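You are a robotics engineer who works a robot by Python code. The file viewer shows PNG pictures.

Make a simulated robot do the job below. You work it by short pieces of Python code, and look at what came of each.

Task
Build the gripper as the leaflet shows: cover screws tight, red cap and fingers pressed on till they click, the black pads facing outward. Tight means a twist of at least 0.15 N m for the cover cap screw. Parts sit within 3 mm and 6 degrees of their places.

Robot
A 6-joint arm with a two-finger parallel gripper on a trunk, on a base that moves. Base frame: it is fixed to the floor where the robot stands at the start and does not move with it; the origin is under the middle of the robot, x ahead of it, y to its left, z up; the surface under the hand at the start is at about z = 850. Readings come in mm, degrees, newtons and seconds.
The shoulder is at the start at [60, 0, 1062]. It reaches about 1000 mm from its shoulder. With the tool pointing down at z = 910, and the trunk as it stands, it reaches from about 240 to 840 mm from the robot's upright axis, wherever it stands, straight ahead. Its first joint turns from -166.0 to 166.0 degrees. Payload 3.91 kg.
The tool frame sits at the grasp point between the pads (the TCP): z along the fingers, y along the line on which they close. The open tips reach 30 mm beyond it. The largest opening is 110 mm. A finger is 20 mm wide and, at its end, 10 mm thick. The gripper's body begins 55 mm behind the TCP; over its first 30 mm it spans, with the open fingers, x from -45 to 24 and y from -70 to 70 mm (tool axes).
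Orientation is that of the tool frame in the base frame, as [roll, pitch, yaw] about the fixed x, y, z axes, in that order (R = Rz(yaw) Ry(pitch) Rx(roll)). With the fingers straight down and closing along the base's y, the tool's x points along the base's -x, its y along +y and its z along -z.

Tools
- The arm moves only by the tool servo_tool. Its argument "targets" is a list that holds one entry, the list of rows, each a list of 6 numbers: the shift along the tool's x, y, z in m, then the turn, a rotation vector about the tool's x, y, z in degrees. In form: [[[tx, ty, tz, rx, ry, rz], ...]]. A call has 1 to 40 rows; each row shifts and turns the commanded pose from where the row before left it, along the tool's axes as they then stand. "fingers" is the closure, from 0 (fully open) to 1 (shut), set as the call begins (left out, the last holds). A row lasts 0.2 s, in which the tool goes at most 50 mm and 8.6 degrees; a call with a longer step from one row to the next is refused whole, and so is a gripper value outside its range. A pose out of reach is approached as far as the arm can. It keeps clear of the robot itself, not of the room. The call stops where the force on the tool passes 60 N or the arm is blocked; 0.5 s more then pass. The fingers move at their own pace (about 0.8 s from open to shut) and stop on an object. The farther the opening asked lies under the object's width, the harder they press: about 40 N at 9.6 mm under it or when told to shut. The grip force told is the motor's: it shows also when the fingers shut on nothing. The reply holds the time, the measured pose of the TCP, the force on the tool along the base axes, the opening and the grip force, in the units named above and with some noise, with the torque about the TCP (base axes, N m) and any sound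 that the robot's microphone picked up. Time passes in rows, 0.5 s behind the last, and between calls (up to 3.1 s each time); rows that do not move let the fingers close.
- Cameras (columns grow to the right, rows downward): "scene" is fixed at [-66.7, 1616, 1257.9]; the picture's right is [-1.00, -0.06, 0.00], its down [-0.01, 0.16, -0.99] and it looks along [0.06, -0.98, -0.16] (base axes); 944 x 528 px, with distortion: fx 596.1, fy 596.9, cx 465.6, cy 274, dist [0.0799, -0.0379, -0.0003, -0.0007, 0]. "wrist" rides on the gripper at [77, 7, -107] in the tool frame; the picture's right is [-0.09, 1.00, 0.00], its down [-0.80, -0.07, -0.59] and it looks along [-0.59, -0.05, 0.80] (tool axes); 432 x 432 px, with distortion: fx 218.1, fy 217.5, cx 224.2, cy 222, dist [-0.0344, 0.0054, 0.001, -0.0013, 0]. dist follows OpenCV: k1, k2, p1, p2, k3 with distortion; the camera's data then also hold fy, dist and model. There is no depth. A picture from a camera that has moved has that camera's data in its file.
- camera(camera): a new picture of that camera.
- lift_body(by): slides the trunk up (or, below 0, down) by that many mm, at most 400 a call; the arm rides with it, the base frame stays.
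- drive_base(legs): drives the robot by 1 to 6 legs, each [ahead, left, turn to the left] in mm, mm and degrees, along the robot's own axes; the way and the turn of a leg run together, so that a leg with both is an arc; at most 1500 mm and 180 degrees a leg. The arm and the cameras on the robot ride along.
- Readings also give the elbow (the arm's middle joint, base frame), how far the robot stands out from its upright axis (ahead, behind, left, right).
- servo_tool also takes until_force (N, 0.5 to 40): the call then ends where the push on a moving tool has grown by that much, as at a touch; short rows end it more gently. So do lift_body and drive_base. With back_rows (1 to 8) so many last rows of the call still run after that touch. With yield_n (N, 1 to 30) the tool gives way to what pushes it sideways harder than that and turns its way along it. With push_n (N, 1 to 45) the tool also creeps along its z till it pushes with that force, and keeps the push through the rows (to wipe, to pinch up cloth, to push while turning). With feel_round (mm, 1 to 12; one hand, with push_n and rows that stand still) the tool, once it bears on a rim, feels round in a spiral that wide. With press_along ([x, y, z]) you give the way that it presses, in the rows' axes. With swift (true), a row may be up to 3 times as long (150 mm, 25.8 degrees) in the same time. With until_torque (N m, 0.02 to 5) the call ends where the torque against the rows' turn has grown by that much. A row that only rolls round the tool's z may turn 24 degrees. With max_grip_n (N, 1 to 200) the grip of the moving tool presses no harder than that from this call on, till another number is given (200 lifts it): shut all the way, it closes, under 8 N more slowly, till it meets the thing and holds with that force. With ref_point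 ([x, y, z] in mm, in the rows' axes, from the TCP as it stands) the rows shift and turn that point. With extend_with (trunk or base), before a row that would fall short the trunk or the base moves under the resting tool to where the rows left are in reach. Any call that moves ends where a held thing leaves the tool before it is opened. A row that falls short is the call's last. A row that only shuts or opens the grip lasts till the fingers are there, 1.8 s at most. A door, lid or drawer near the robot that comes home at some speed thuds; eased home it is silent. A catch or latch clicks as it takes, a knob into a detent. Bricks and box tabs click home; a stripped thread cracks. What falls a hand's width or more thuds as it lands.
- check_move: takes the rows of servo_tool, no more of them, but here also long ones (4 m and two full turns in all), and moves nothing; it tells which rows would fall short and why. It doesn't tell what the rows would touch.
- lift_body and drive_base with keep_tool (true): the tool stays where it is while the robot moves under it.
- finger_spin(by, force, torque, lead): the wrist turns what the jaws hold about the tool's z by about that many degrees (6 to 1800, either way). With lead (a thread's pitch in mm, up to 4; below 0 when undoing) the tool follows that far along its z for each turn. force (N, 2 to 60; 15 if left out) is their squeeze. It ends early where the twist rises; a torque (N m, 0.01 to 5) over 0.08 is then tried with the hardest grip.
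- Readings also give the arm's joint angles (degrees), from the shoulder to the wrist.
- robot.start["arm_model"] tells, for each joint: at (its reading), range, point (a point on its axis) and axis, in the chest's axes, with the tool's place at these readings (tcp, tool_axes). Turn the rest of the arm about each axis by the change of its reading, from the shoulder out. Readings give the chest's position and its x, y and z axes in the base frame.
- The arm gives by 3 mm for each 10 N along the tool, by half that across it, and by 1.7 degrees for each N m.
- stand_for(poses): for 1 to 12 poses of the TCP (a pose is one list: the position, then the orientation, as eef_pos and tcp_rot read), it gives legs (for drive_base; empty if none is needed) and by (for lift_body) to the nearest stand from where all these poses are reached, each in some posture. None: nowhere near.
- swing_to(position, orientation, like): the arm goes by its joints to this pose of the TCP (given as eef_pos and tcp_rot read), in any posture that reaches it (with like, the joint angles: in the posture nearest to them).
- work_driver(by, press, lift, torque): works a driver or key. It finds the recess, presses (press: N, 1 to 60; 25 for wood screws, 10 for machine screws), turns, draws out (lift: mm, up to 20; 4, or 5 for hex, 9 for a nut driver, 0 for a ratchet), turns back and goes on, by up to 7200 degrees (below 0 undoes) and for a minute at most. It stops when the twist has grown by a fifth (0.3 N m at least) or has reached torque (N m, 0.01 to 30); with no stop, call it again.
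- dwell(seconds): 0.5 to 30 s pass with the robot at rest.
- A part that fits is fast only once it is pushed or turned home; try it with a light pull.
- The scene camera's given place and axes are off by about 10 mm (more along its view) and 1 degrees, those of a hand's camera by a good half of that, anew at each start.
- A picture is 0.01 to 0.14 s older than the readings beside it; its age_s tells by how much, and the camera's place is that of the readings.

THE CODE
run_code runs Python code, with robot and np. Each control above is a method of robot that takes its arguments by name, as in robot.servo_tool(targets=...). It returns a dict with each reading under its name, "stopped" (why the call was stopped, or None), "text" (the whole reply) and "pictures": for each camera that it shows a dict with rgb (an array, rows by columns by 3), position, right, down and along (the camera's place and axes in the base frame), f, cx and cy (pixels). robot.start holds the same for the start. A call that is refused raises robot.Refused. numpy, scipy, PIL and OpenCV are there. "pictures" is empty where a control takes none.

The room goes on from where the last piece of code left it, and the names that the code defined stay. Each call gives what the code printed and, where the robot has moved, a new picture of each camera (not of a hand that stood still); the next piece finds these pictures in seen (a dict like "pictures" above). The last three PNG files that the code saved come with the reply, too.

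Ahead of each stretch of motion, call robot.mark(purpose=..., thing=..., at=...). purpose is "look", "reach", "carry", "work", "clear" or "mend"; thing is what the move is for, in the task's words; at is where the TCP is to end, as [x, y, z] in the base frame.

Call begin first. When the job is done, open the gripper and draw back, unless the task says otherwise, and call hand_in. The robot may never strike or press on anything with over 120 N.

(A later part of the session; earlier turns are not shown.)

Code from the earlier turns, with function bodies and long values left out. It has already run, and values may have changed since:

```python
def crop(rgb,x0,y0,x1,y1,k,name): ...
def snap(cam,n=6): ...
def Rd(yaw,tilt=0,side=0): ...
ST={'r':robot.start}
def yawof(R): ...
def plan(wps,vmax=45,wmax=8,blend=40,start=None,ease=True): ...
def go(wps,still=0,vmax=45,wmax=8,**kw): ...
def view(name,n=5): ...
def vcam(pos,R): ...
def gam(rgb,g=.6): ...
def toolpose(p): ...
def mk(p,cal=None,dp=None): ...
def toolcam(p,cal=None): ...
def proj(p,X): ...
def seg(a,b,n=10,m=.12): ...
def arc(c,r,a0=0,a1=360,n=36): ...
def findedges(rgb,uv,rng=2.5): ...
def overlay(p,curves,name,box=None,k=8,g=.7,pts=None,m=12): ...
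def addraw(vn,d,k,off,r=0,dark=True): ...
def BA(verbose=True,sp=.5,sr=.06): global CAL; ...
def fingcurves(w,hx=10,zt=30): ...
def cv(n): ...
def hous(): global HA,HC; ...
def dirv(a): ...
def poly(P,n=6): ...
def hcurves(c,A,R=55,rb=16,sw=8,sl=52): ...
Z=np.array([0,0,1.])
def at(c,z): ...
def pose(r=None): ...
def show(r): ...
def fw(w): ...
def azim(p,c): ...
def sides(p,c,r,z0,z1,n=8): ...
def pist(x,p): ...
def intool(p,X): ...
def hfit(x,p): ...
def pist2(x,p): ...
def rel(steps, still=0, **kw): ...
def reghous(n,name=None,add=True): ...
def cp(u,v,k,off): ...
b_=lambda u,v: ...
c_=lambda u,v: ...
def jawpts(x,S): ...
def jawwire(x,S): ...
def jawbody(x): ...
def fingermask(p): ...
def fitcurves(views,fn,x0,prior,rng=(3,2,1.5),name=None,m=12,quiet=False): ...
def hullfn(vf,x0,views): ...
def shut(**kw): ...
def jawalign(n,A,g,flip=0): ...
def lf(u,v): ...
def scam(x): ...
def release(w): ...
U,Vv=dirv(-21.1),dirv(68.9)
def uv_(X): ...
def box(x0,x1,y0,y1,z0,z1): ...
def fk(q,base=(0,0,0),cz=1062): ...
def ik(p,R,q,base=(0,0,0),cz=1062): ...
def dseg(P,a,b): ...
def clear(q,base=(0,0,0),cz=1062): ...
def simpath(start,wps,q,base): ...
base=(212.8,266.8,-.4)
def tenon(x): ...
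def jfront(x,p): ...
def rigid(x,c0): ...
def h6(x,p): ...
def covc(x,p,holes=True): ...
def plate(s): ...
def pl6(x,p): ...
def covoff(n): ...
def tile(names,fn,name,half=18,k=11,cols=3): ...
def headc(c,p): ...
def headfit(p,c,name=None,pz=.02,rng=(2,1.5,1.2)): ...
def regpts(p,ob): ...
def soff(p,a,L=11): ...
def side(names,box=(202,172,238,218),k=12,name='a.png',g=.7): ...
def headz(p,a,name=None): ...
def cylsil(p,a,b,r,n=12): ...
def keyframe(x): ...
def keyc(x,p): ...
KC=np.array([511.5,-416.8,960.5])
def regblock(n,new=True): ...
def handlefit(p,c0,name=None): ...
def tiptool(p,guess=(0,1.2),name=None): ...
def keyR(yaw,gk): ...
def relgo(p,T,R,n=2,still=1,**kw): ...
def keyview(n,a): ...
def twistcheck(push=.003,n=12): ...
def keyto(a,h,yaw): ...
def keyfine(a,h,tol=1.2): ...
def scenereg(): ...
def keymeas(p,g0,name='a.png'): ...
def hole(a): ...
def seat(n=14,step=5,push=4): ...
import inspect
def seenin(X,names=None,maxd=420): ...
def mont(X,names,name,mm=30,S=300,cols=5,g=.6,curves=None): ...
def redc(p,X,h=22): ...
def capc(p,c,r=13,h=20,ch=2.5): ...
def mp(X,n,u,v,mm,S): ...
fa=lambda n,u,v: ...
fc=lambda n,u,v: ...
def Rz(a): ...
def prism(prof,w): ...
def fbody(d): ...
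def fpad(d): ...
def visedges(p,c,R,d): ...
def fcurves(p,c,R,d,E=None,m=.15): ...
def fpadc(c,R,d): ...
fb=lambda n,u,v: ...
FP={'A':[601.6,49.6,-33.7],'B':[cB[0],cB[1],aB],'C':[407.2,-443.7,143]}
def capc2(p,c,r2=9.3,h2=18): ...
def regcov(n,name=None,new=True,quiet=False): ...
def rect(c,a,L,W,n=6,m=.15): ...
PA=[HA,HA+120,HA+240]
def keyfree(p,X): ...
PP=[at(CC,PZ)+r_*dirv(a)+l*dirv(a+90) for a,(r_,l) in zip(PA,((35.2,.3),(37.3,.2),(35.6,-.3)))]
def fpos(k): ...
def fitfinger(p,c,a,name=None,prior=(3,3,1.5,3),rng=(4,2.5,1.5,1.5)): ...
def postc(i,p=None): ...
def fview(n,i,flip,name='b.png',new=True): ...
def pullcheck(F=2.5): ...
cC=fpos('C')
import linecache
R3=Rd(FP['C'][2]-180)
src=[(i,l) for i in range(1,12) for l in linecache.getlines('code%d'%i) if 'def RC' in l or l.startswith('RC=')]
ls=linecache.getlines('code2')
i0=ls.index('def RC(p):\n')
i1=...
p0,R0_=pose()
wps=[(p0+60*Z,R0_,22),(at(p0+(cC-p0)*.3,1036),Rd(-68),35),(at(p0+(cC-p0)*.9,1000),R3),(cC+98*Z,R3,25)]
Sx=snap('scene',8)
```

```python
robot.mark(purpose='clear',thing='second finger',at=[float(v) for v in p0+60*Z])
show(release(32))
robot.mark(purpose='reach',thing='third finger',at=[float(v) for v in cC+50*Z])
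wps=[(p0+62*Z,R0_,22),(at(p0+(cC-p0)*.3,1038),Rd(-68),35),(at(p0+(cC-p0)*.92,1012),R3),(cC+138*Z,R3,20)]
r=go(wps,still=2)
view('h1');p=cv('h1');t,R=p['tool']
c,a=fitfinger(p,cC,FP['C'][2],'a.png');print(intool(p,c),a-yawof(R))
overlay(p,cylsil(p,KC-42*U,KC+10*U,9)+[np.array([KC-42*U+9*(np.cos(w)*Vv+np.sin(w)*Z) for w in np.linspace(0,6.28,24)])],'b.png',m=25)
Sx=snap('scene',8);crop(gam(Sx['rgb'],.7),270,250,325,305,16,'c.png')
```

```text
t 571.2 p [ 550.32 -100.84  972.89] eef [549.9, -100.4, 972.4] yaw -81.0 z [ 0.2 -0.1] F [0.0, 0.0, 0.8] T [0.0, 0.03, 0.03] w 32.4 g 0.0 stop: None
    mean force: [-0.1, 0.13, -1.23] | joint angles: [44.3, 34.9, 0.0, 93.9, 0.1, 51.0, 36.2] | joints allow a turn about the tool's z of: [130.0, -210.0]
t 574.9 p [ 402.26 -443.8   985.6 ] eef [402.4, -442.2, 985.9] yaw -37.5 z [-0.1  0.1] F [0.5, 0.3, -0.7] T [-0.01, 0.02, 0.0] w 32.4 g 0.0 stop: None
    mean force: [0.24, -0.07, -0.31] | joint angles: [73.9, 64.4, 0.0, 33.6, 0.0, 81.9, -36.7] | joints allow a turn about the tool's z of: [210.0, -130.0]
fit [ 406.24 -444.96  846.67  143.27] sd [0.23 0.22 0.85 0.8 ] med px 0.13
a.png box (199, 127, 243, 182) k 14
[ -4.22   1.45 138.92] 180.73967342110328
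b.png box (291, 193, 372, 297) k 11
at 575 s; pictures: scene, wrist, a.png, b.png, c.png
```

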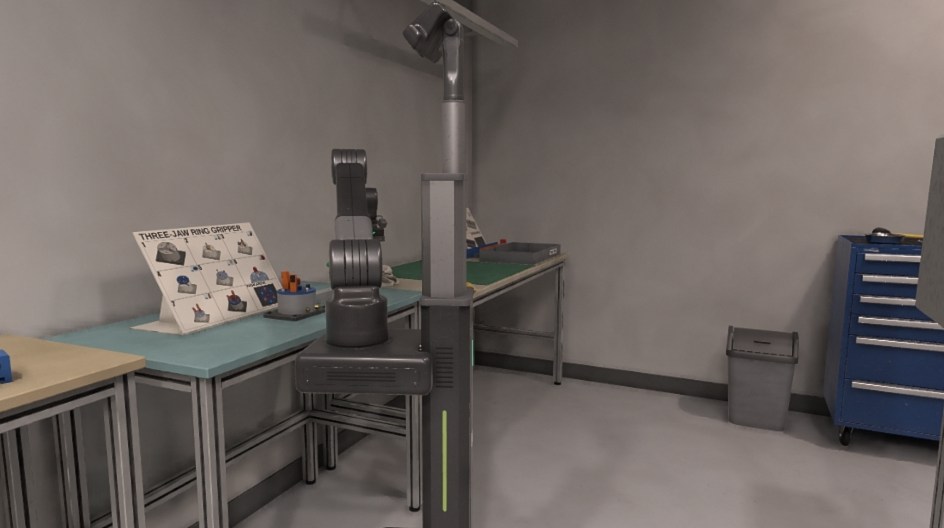

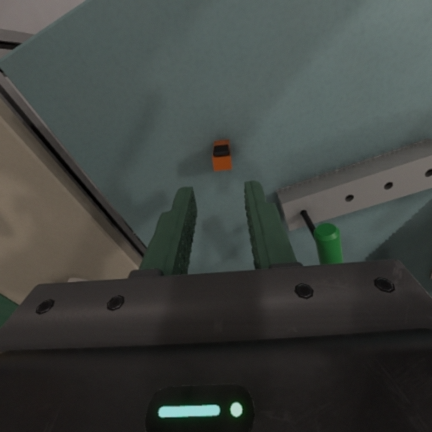

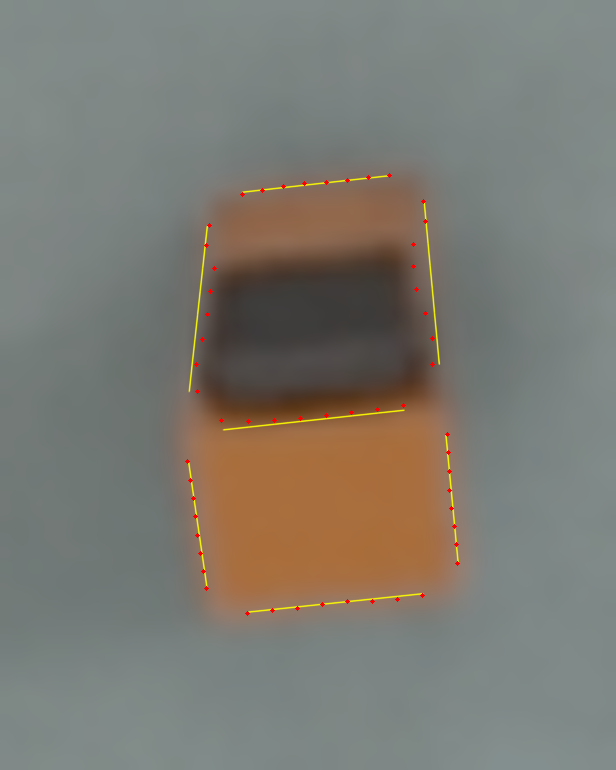

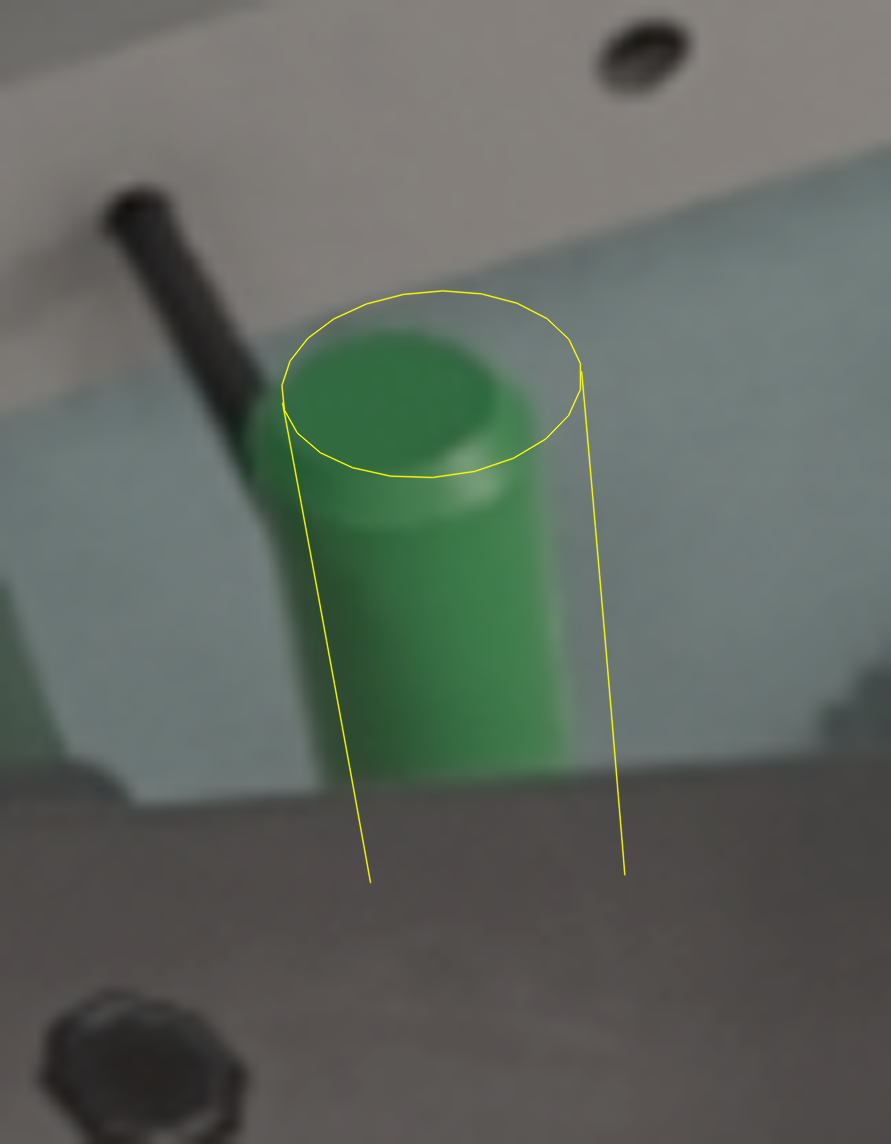

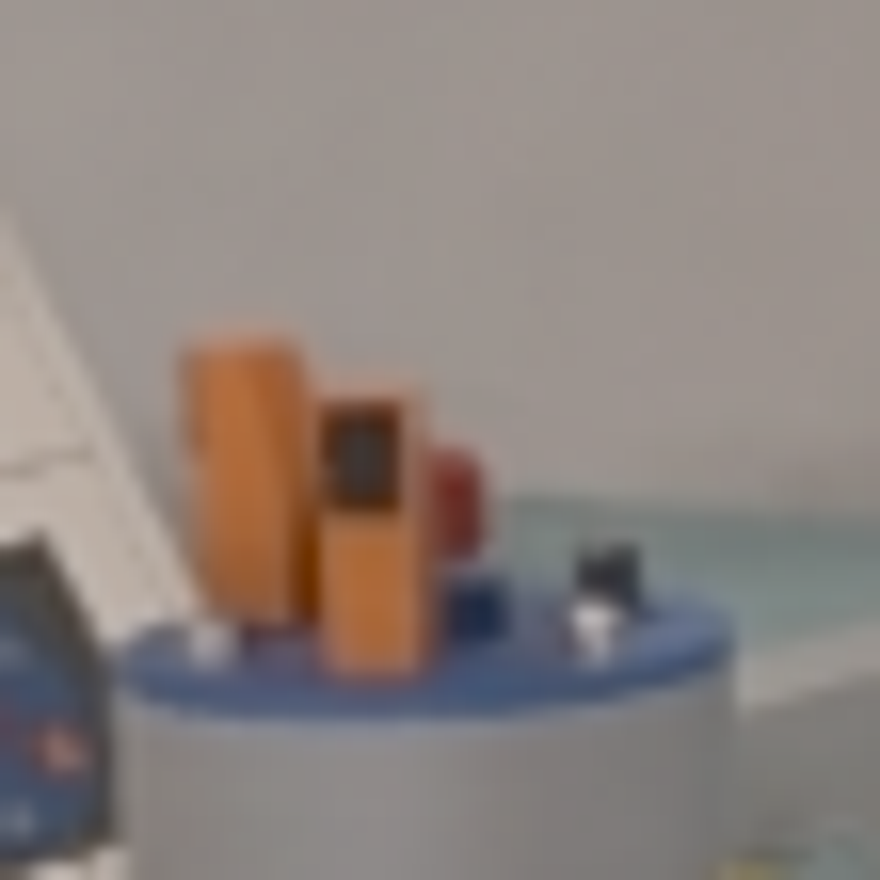

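```python
R3=Rd(a-180.3)
rows=plan([(c+100*Z,R3,20),(c+78*Z,R3,20)],start=p['tool'])
r=show(robot.servo_tool(targets=[rows],fingers=fw(29)))
view('h2');p=cv('h2');t,R=p['tool']
c,a=fitfinger(p,c,a,None);g=intool(p,c);print(g,a-yawof(R))
d=c+48*Z-t;d[:2]*=.75
r=rel([(d[0],d[1],-5,1),(0,0,d[2]+5,5)],until_force=3)
view('h3');p=cv('h3');t,R=p['tool']
c,a=fitfinger(p,c,a,'a.png');print(intool(p,c),a-yawof(R))
```

```text
t 576.4 p [ 408.6  -445.99  924.19] eef [408.7, -444.5, 925.2] yaw -37.0 z [-0.1  0.2] F [0.3, 0.3, -0.4] T [0.03, 0.01, 0.01] w 29.1 g 0.1 stop: None
    joint angles: [73.4, 68.5, 0.0, 35.3, 0.0, 76.3, -36.8] | joints allow a turn about the tool's z of: [210.0, -130.0]
fit [ 406.26 -445.48  846.91  142.17] sd [0.16 0.16 0.47 0.34] med px 0.11
[ 1.87 -1.11 77.28] 179.2183558632906
t 578.0 p [ 407.72 -445.34  894.67] eef [408.7, -442.9, 894.3] yaw -37.1 z [-0.1  0.2] F [-0.3, 0.7, -0.4] T [0.01, -0.01, -0.04] w 29.1 g 0.0 stop: None
    joint angles: [73.5, 70.4, 0.0, 36.4, 0.0, 73.3, -36.8] | joints allow a turn about the tool's z of: [210.0, -130.0]
fit [ 405.89 -445.48  847.77  142.39] sd [0.15 0.14 0.31 0.38] med px 0.11
a.png box (187, 156, 243, 241) k 14
[ 1.18 -1.33 46.9 ] 179.45593376423346
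at 578 s; pictures: scene, wrist, a.png
```

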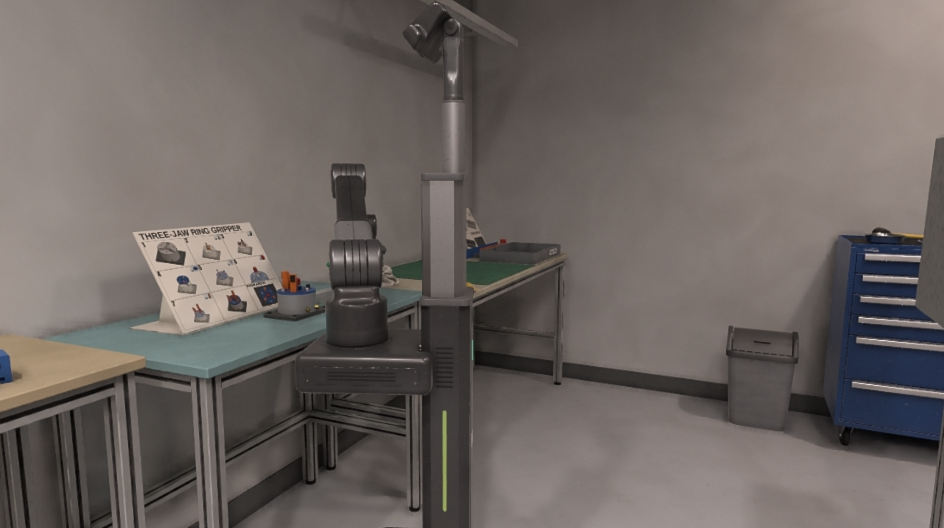

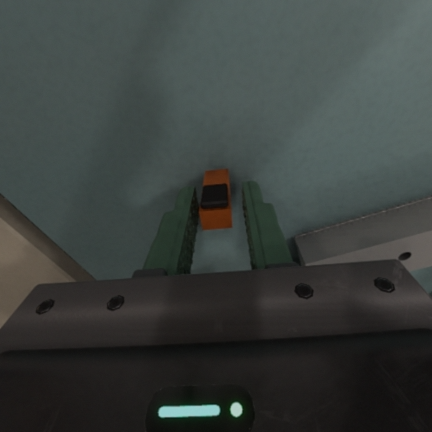

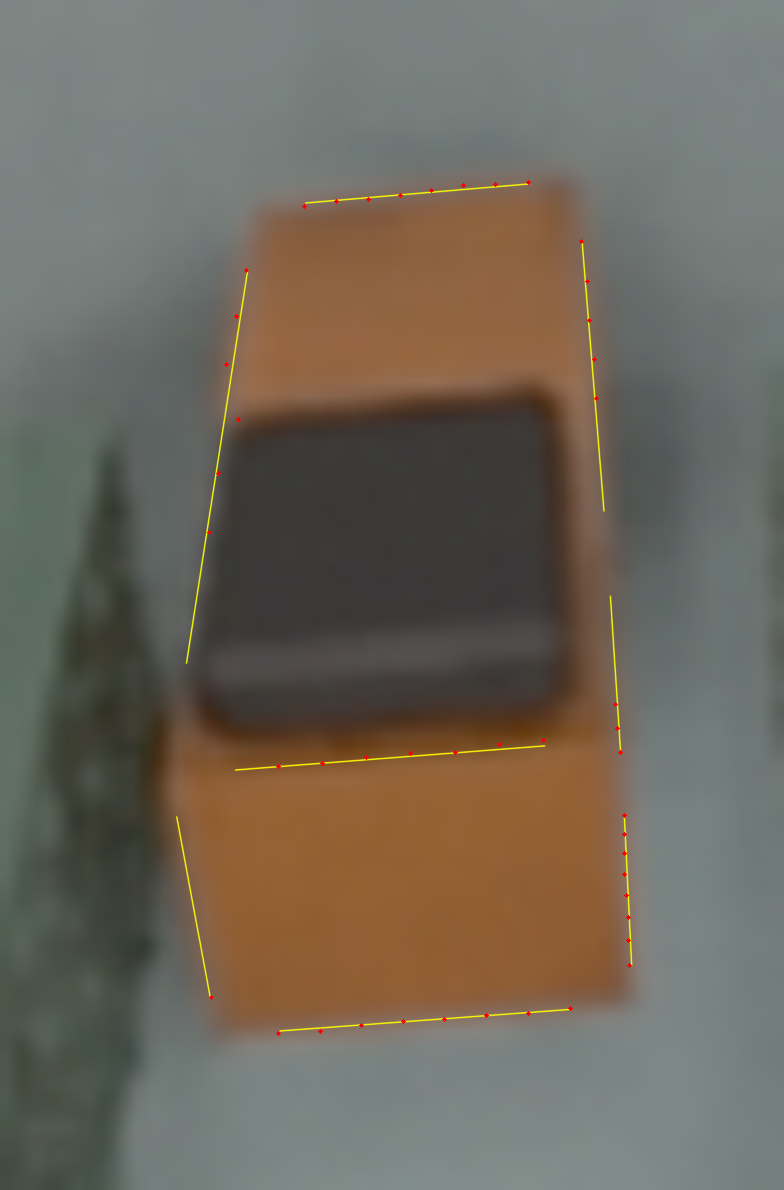

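```python
g0=intool(p,c);g0[1]=-.3
shut()
view('h4');p=cv('h4');t,R=p['tool']
c,a=fitfinger(p,t+R@g0,yawof(R)+180,None,prior=(1,.3,.8,.5),rng=(2,1.5));gf=intool(p,c);print(gf,a-yawof(R));gf[1]=-.3
R4=Rd(PA[2]-180);T=PP[2]+15*Z-R4@gf
robot.mark(purpose='carry',thing='third finger',at=[float(v) for v in PP[2]-R4@gf])
r=go([(t+[-5,-2,50],R,22),(at(t+(T-t)*.42+[-12,0,0],1008),Rd(0)),(T+[-10,-12,6],R4),(T,R4,10)],still=2)
p,d=fview('h5',2,1)
```

```text
t 578.8 p [ 408.61 -444.15  895.42] eef [408.8, -442.6, 894.5] yaw -37.0 z [-0.  -0.2] F [0.2, -0.1, -0.4] T [-0.01, 0.01, 0.03] w 14.9 g 40.4 stop: None
    mean force: [-0.12, -0.1, 0.36] | joint angles: [73.4, 70.1, 0.0, 37.0, -0.1, 72.5, -36.7] | joints allow a turn about the tool's z of: [210.0, -130.0]
fit [ 407.58 -443.72  848.    143.13] sd [0.15 0.15 0.29 0.45] med px 0.11
[ 1.2  -0.11 47.42] 180.0862990054249
t 582.5 p [ 528.31 -158.54 1000.78] eef [528.5, -156.2, 1001.1] yaw 38.6 z [0.1 0.1] F [-0.3, 0.2, -0.4] T [0.02, -0.01, -0.02] w 14.9 g 40.2 stop: None
    mean force: [-0.22, 0.42, -0.71] | joint angles: [50.9, 35.9, 0.0, 86.1, 0.2, 58.1, -90.0] | joints allow a turn about the tool's z of: [260.0, -80.0]
fit [ 556.39 -135.29  924.05] sd [0.09 0.08 0.19] med px 0.06
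a.png box (152, 130, 297, 260) k 8
off [-0.87 -2.01 14.21] rad,tan 1.9430184906501888 1.02062894632534 yaw 38.566455857049405
b.png box (188, 145, 245, 241) k 12
at 583 s; pictures: scene, wrist, a.png, b.png
```

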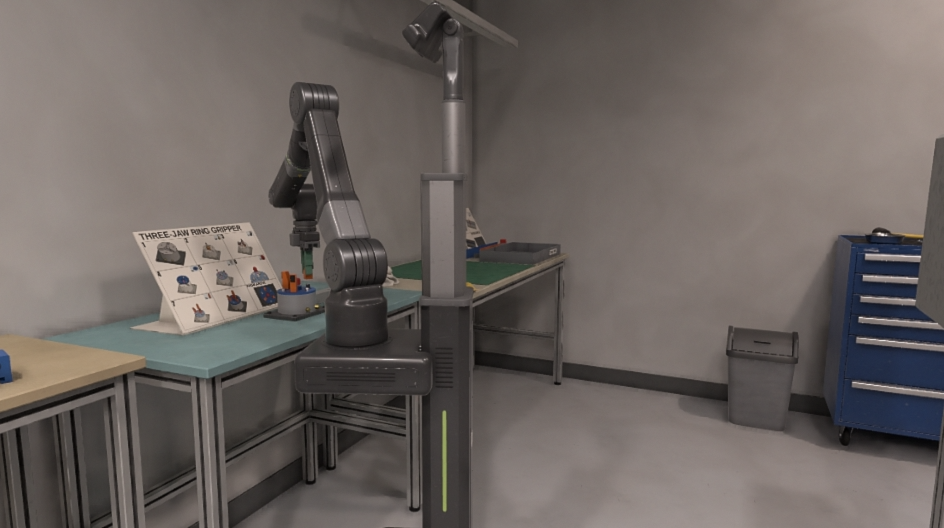

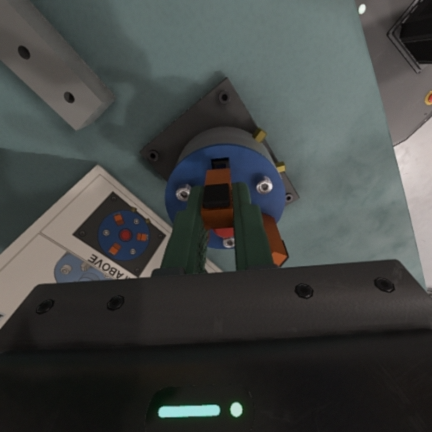

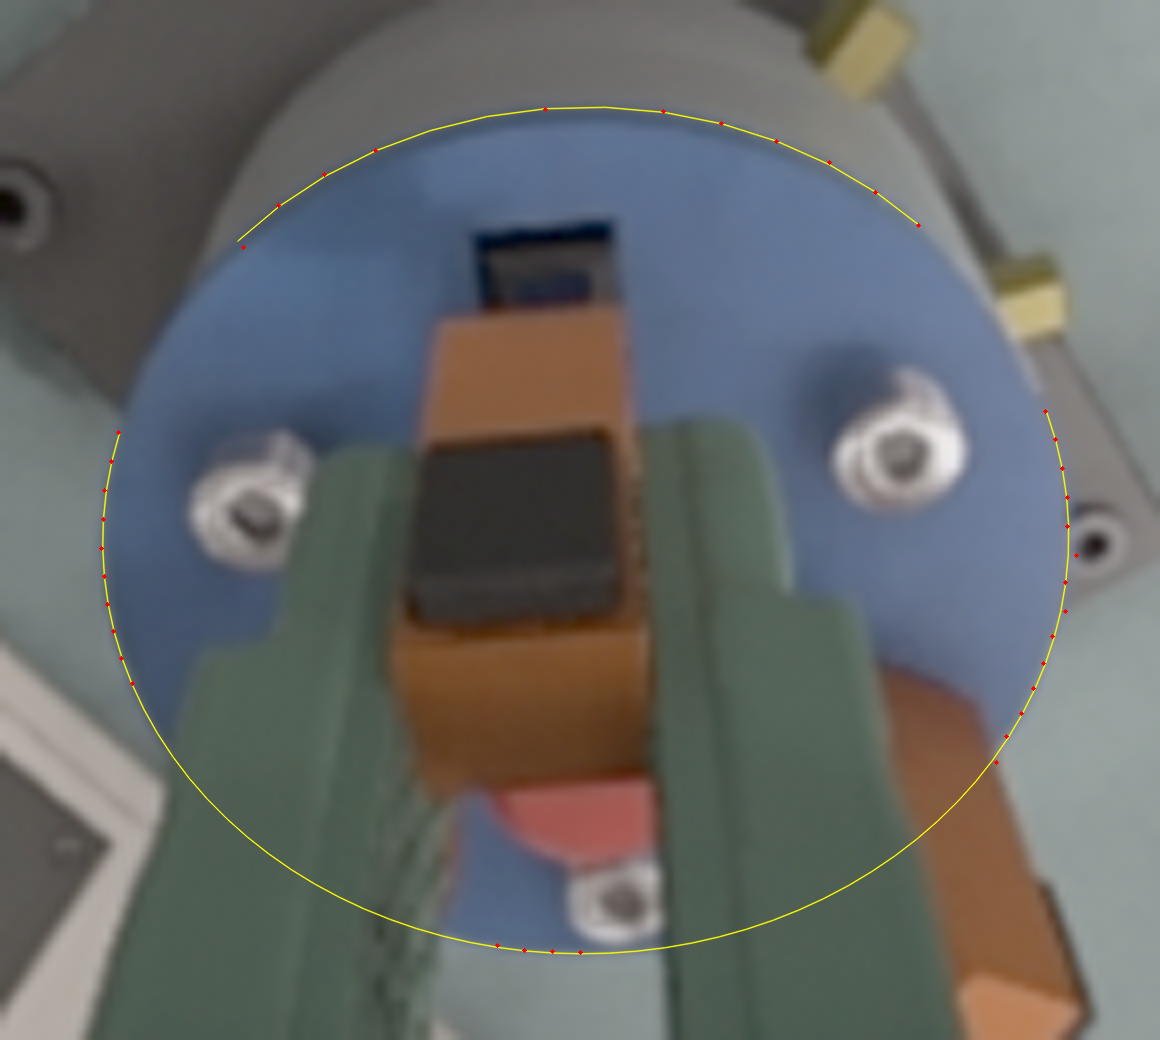

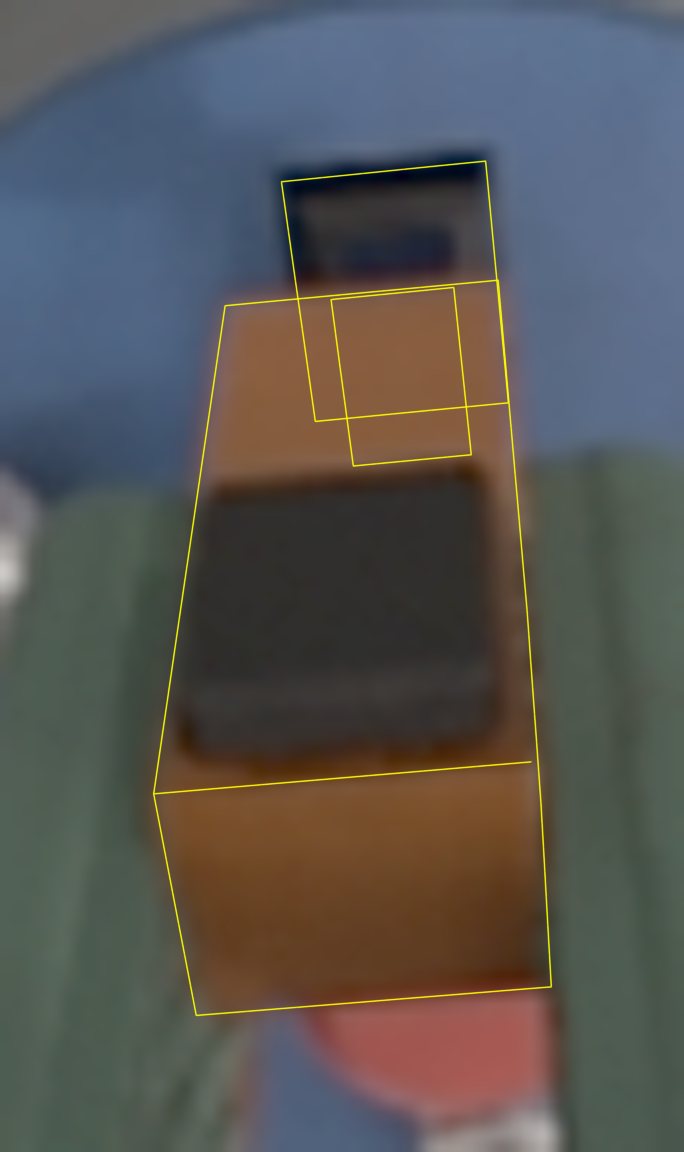

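```python
r=relgo(p,PP[2]+3.5*Z-R4@gf+at(d,0)*.25,R4,still=2)
p,d=fview('h6',2,1)
Sx=snap('scene',8);crop(gam(Sx['rgb'],.7),270,250,325,305,16,'c.png')
```

```text
t 583.4 p [ 529.65 -156.39  990.9 ] eef [529.7, -155.4, 990.9] yaw 39.1 z [0.1 0.3] F [0.1, -0.4, -0.3] T [-0.01, 0.0, -0.01] w 14.9 g 39.4 stop: None
    mean force: [0.11, 0.16, -0.63] | joint angles: [50.7, 36.7, 0.0, 86.7, 0.2, 56.7, -90.3] | joints allow a turn about the tool's z of: [260.0, -80.0]
fit [ 556.83 -134.84  924.01] sd [0.08 0.07 0.17] med px 0.08
a.png box (148, 132, 298, 265) k 8
off [ 0.04 -0.19  4.37] rad,tan 0.08925825466826526 0.1686307412686943 yaw 39.0581064310701
b.png box (188, 148, 245, 241) k 12
at 583 s; pictures: scene, wrist, a.png, b.png, c.png
```

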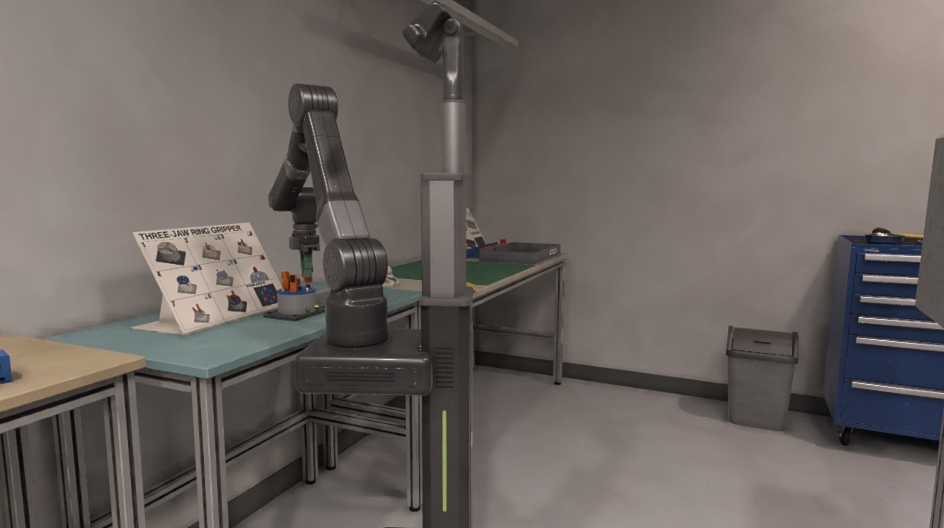

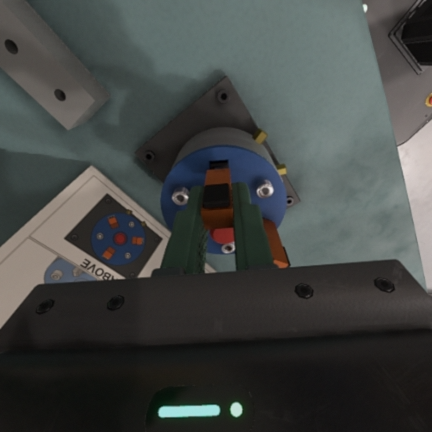

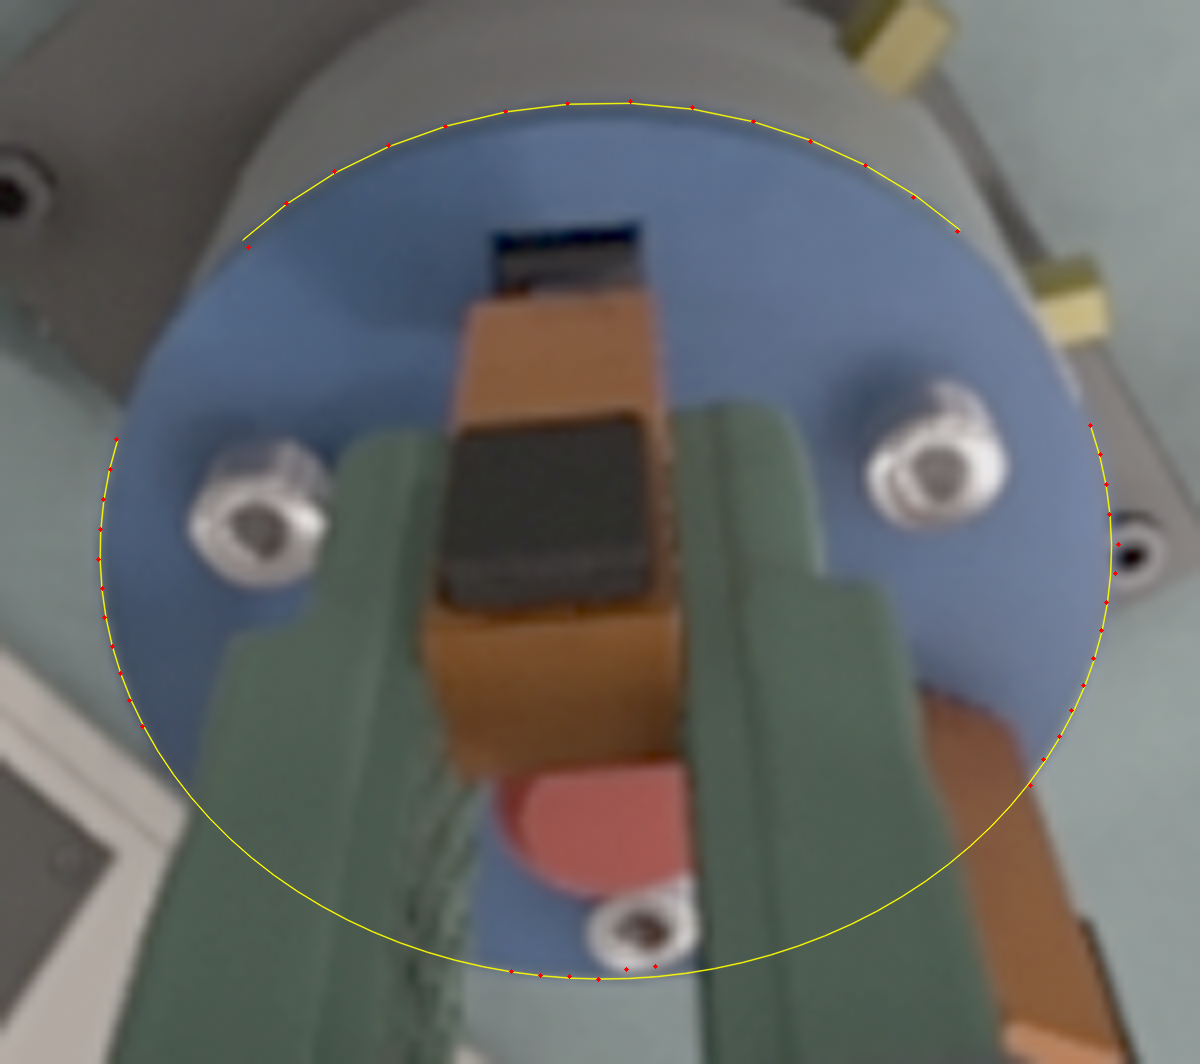

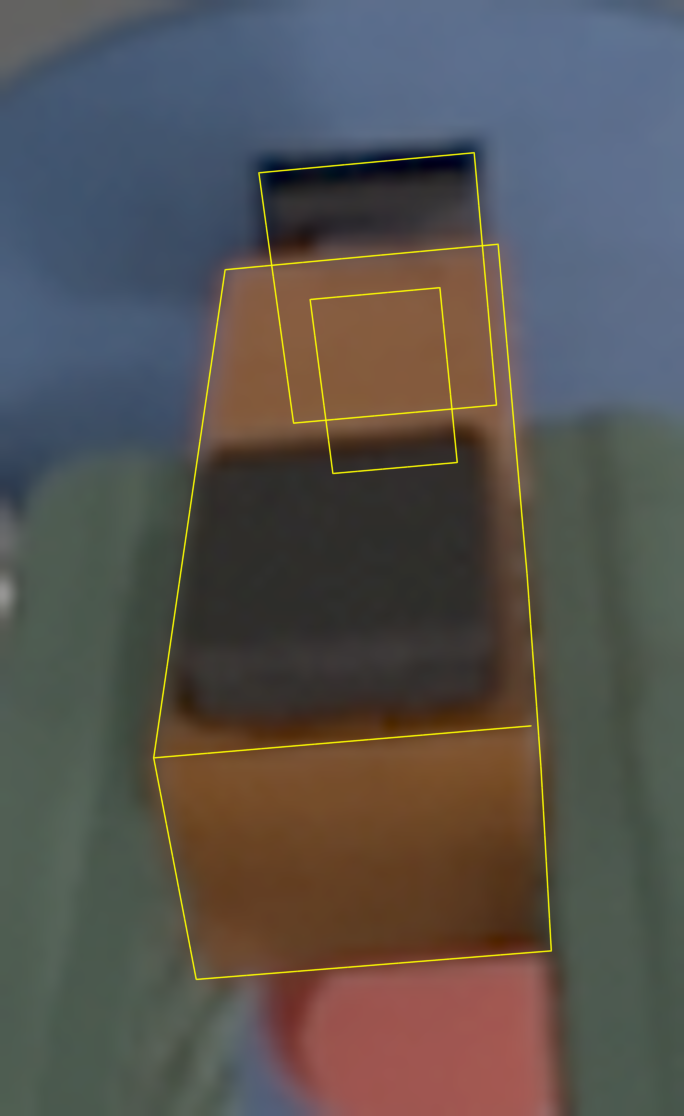

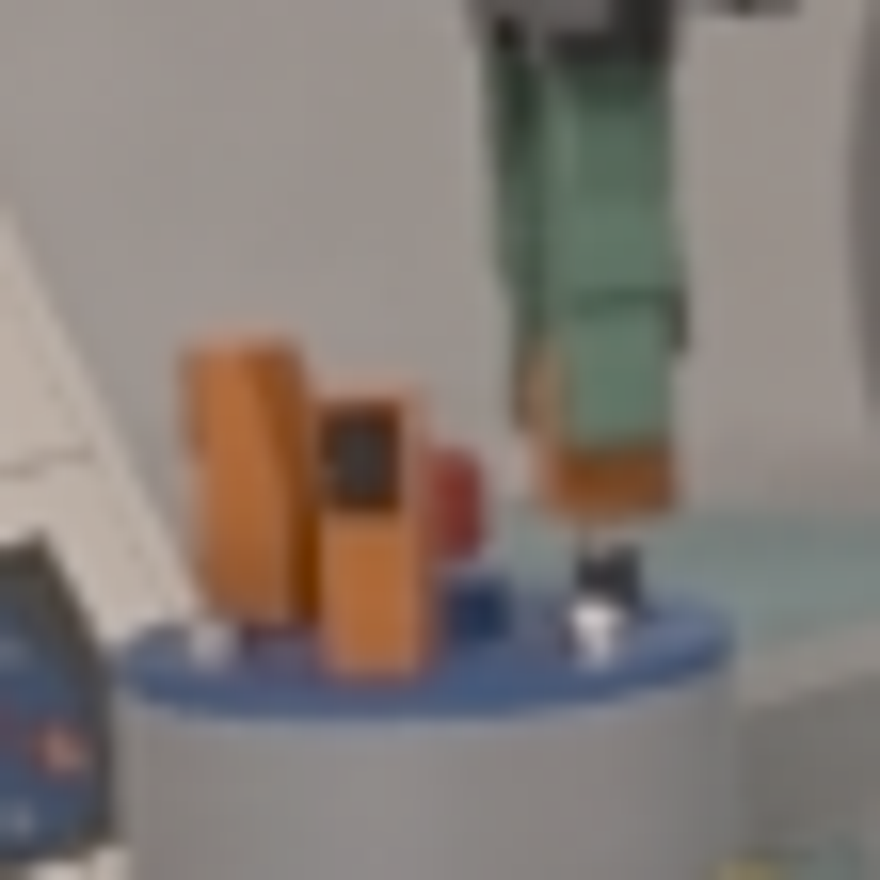

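```python
robot.mark(purpose='work',thing='third finger',at=[float(v) for v in PP[2]-13*Z-R4@gf])
r=rel([(0,0,-26,13)],until_force=12)
p,d=fview('h7',2,1)
Sx=snap('scene',8);crop(gam(Sx['rgb'],.7),270,250,325,305,16,'c.png')
```

```text
t 586.6 p [ 529.59 -156.89  972.6 ] eef [530.8, -155.2, 971.8] yaw 39.2 z [ 0. -0.] F [0.4, -0.9, -1.1] T [-0.02, 0.01, -0.01] w 14.9 g 40.4 stop: stopped in row 13: the force on the tool changed by as much as was asked; the commanded pose now lies on the row's line, as far along as the tool got
    joint angles: [50.5, 38.3, 0.0, 87.7, 0.0, 54.0, -90.0] | joints allow a turn about the tool's z of: [260.0, -80.0] | heard: snap | stopped in row 13: the force on the tool changed by as much as was asked; the commanded pose now lies on the row's line, as far along as the tool got
fit [ 556.29 -135.84  924.02] sd [0.07 0.07 0.17] med px 0.10
a.png box (142, 139, 304, 279) k 7
off [  0.48   0.04 -13.93] rad,tan -0.40155511442482683 0.2722937475626058 yaw 39.15464184316474
b.png box (188, 155, 245, 241) k 13
at 587 s; pictures: scene, wrist, a.png, b.png, c.png
```

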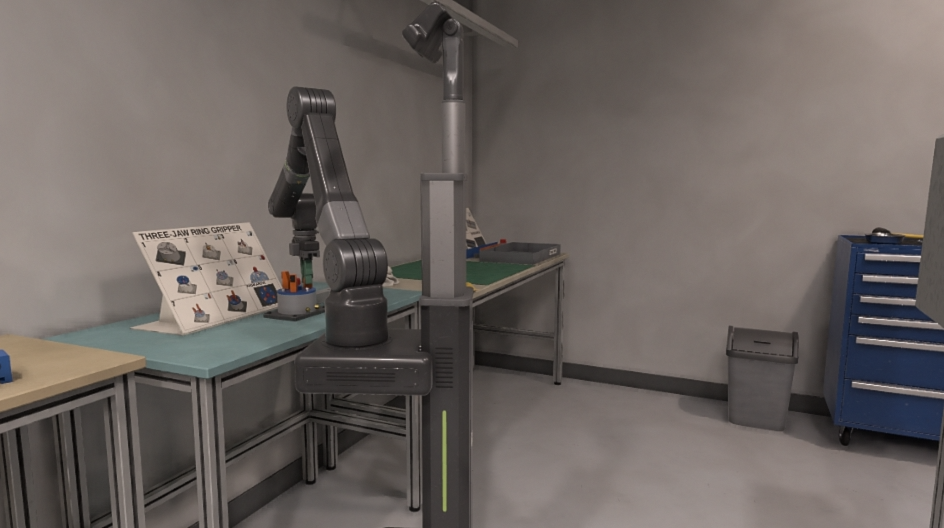

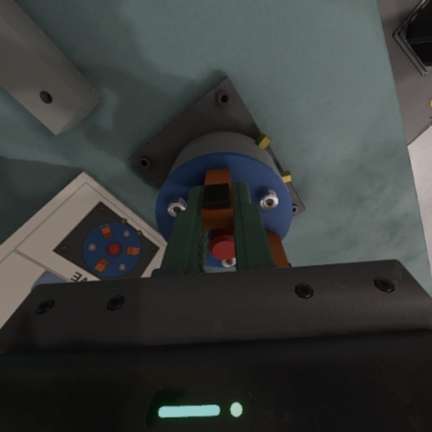

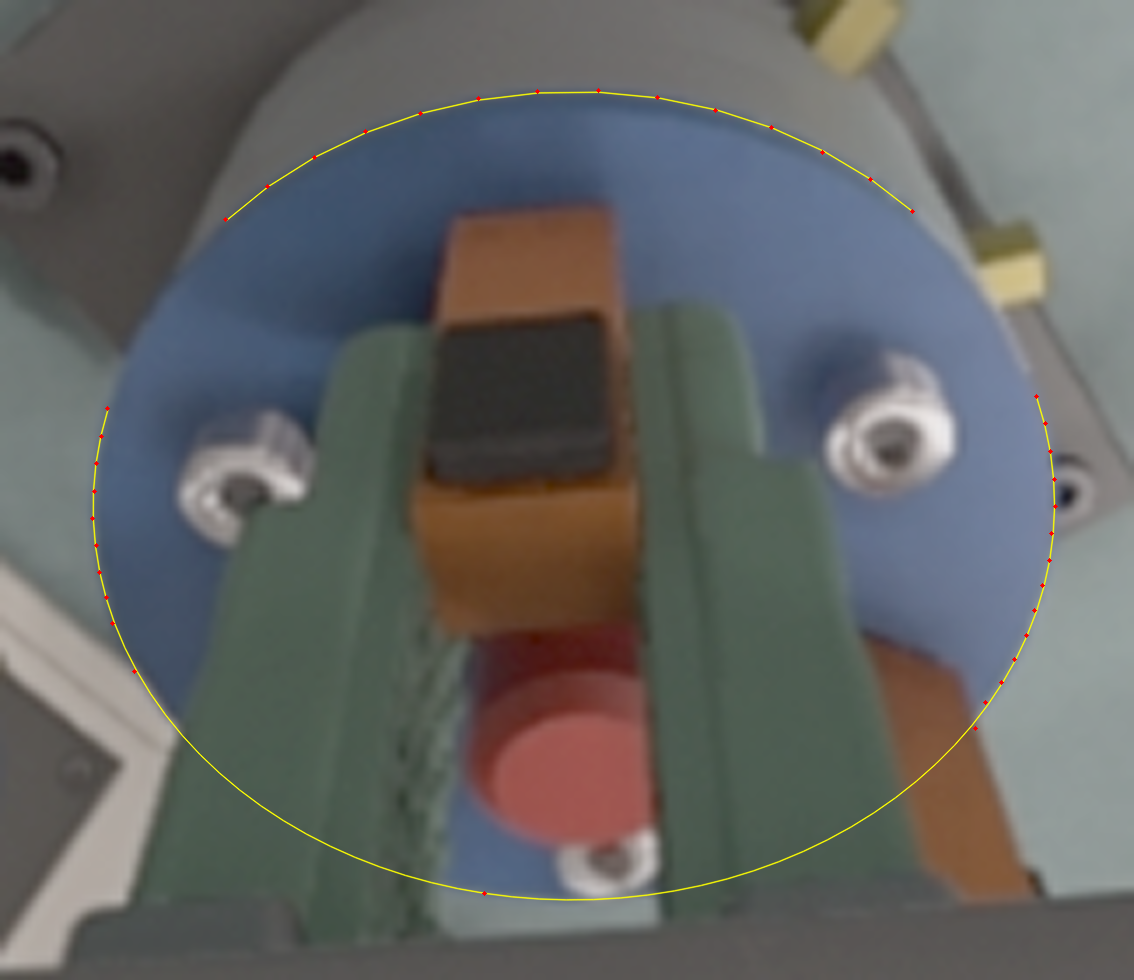

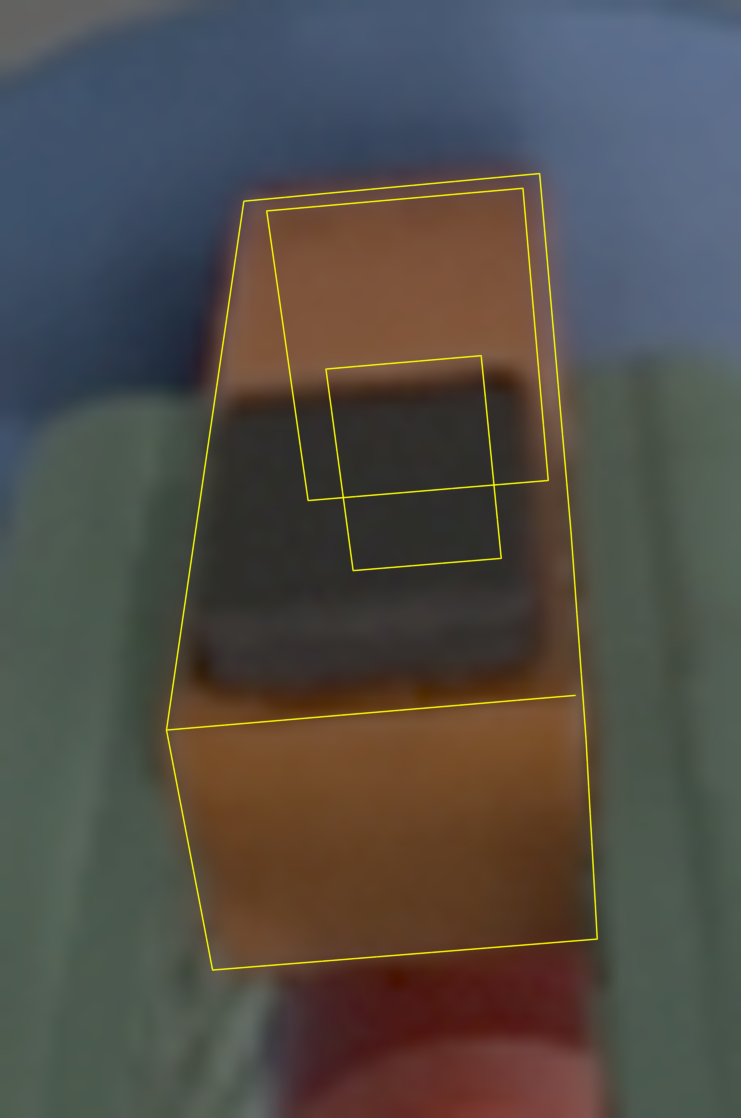

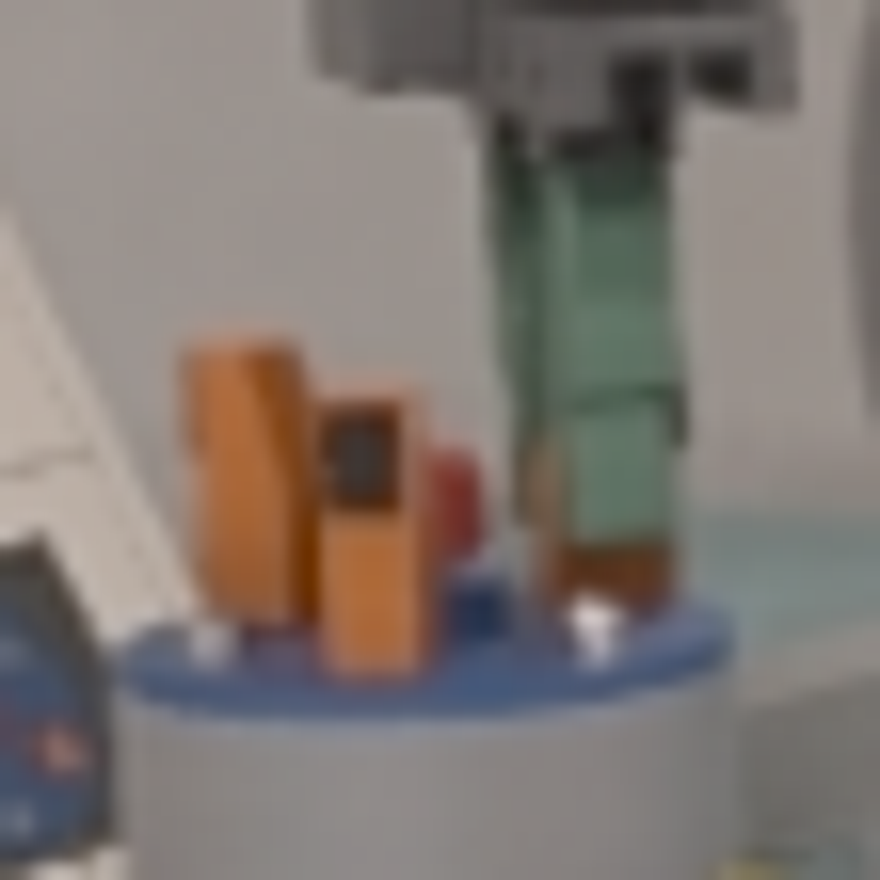

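```python
r=rel([(0,0,.95,2)],still=3)
p=regcov('h8');t,R=p['tool'];print(t+R@gf-PP[2])
```

```text
t 587.6 p [ 529.07 -156.83  972.66] eef [530.3, -155.2, 971.8] yaw 39.2 z [0. 0.] F [0.5, -0.3, -1.3] T [0.01, -0.01, -0.03] w 14.9 g 40.4 stop: None
    mean force: [0.47, 0.13, -0.81] | joint angles: [50.6, 38.3, 0.0, 87.7, 0.0, 54.0, -90.1] | joints allow a turn about the tool's z of: [260.0, -80.0]
fit [ 556.27 -135.77  924.04] sd [0.07 0.06 0.16] med px 0.07
[ -0.02   0.1  -13.9 ]
at 588 s; pictures: scene, wrist
```

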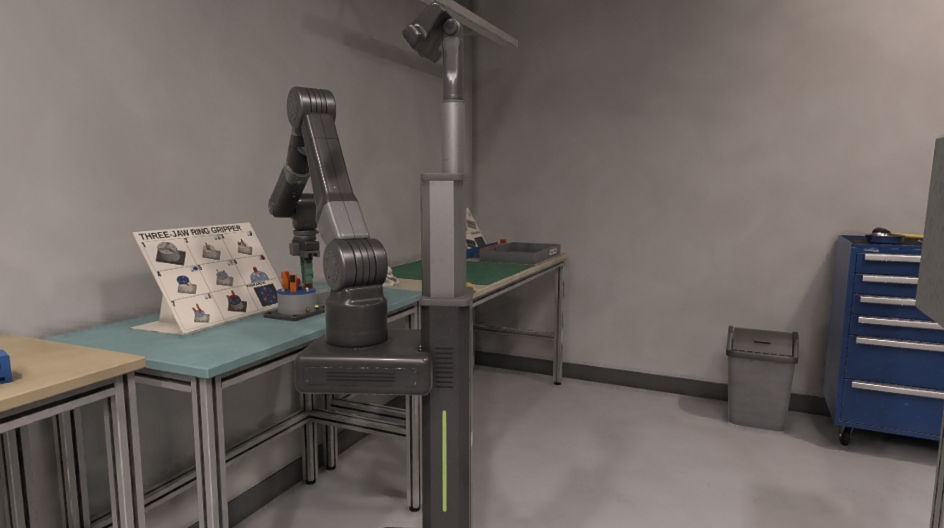

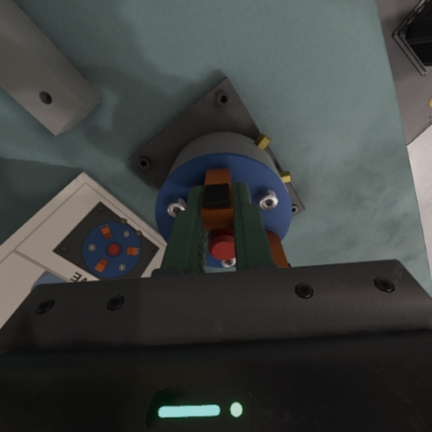

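```python
r=rel([(0,0,.7,2)],still=3)
p=regcov('h9');t,R=p['tool'];print(t+R@gf-PP[2])
```

```text
t 588.7 p [ 529.33 -156.34  973.01] eef [530.6, -154.8, 972.2] yaw 39.2 z [ 0.1 -0. ] F [0.6, -1.2, -0.5] T [-0.03, -0.06, -0.03] w 14.9 g 40.4 stop: None
    mean force: [0.48, -0.58, -2.48] | joint angles: [50.5, 38.2, 0.0, 87.8, 0.1, 53.9, -90.1] | joints allow a turn about the tool's z of: [260.0, -80.0]
fit [ 556.2  -135.76  923.99] sd [0.08 0.06 0.16] med px 0.09
[  0.38   0.53 -13.5 ]
at 589 s; pictures: scene, wrist
```

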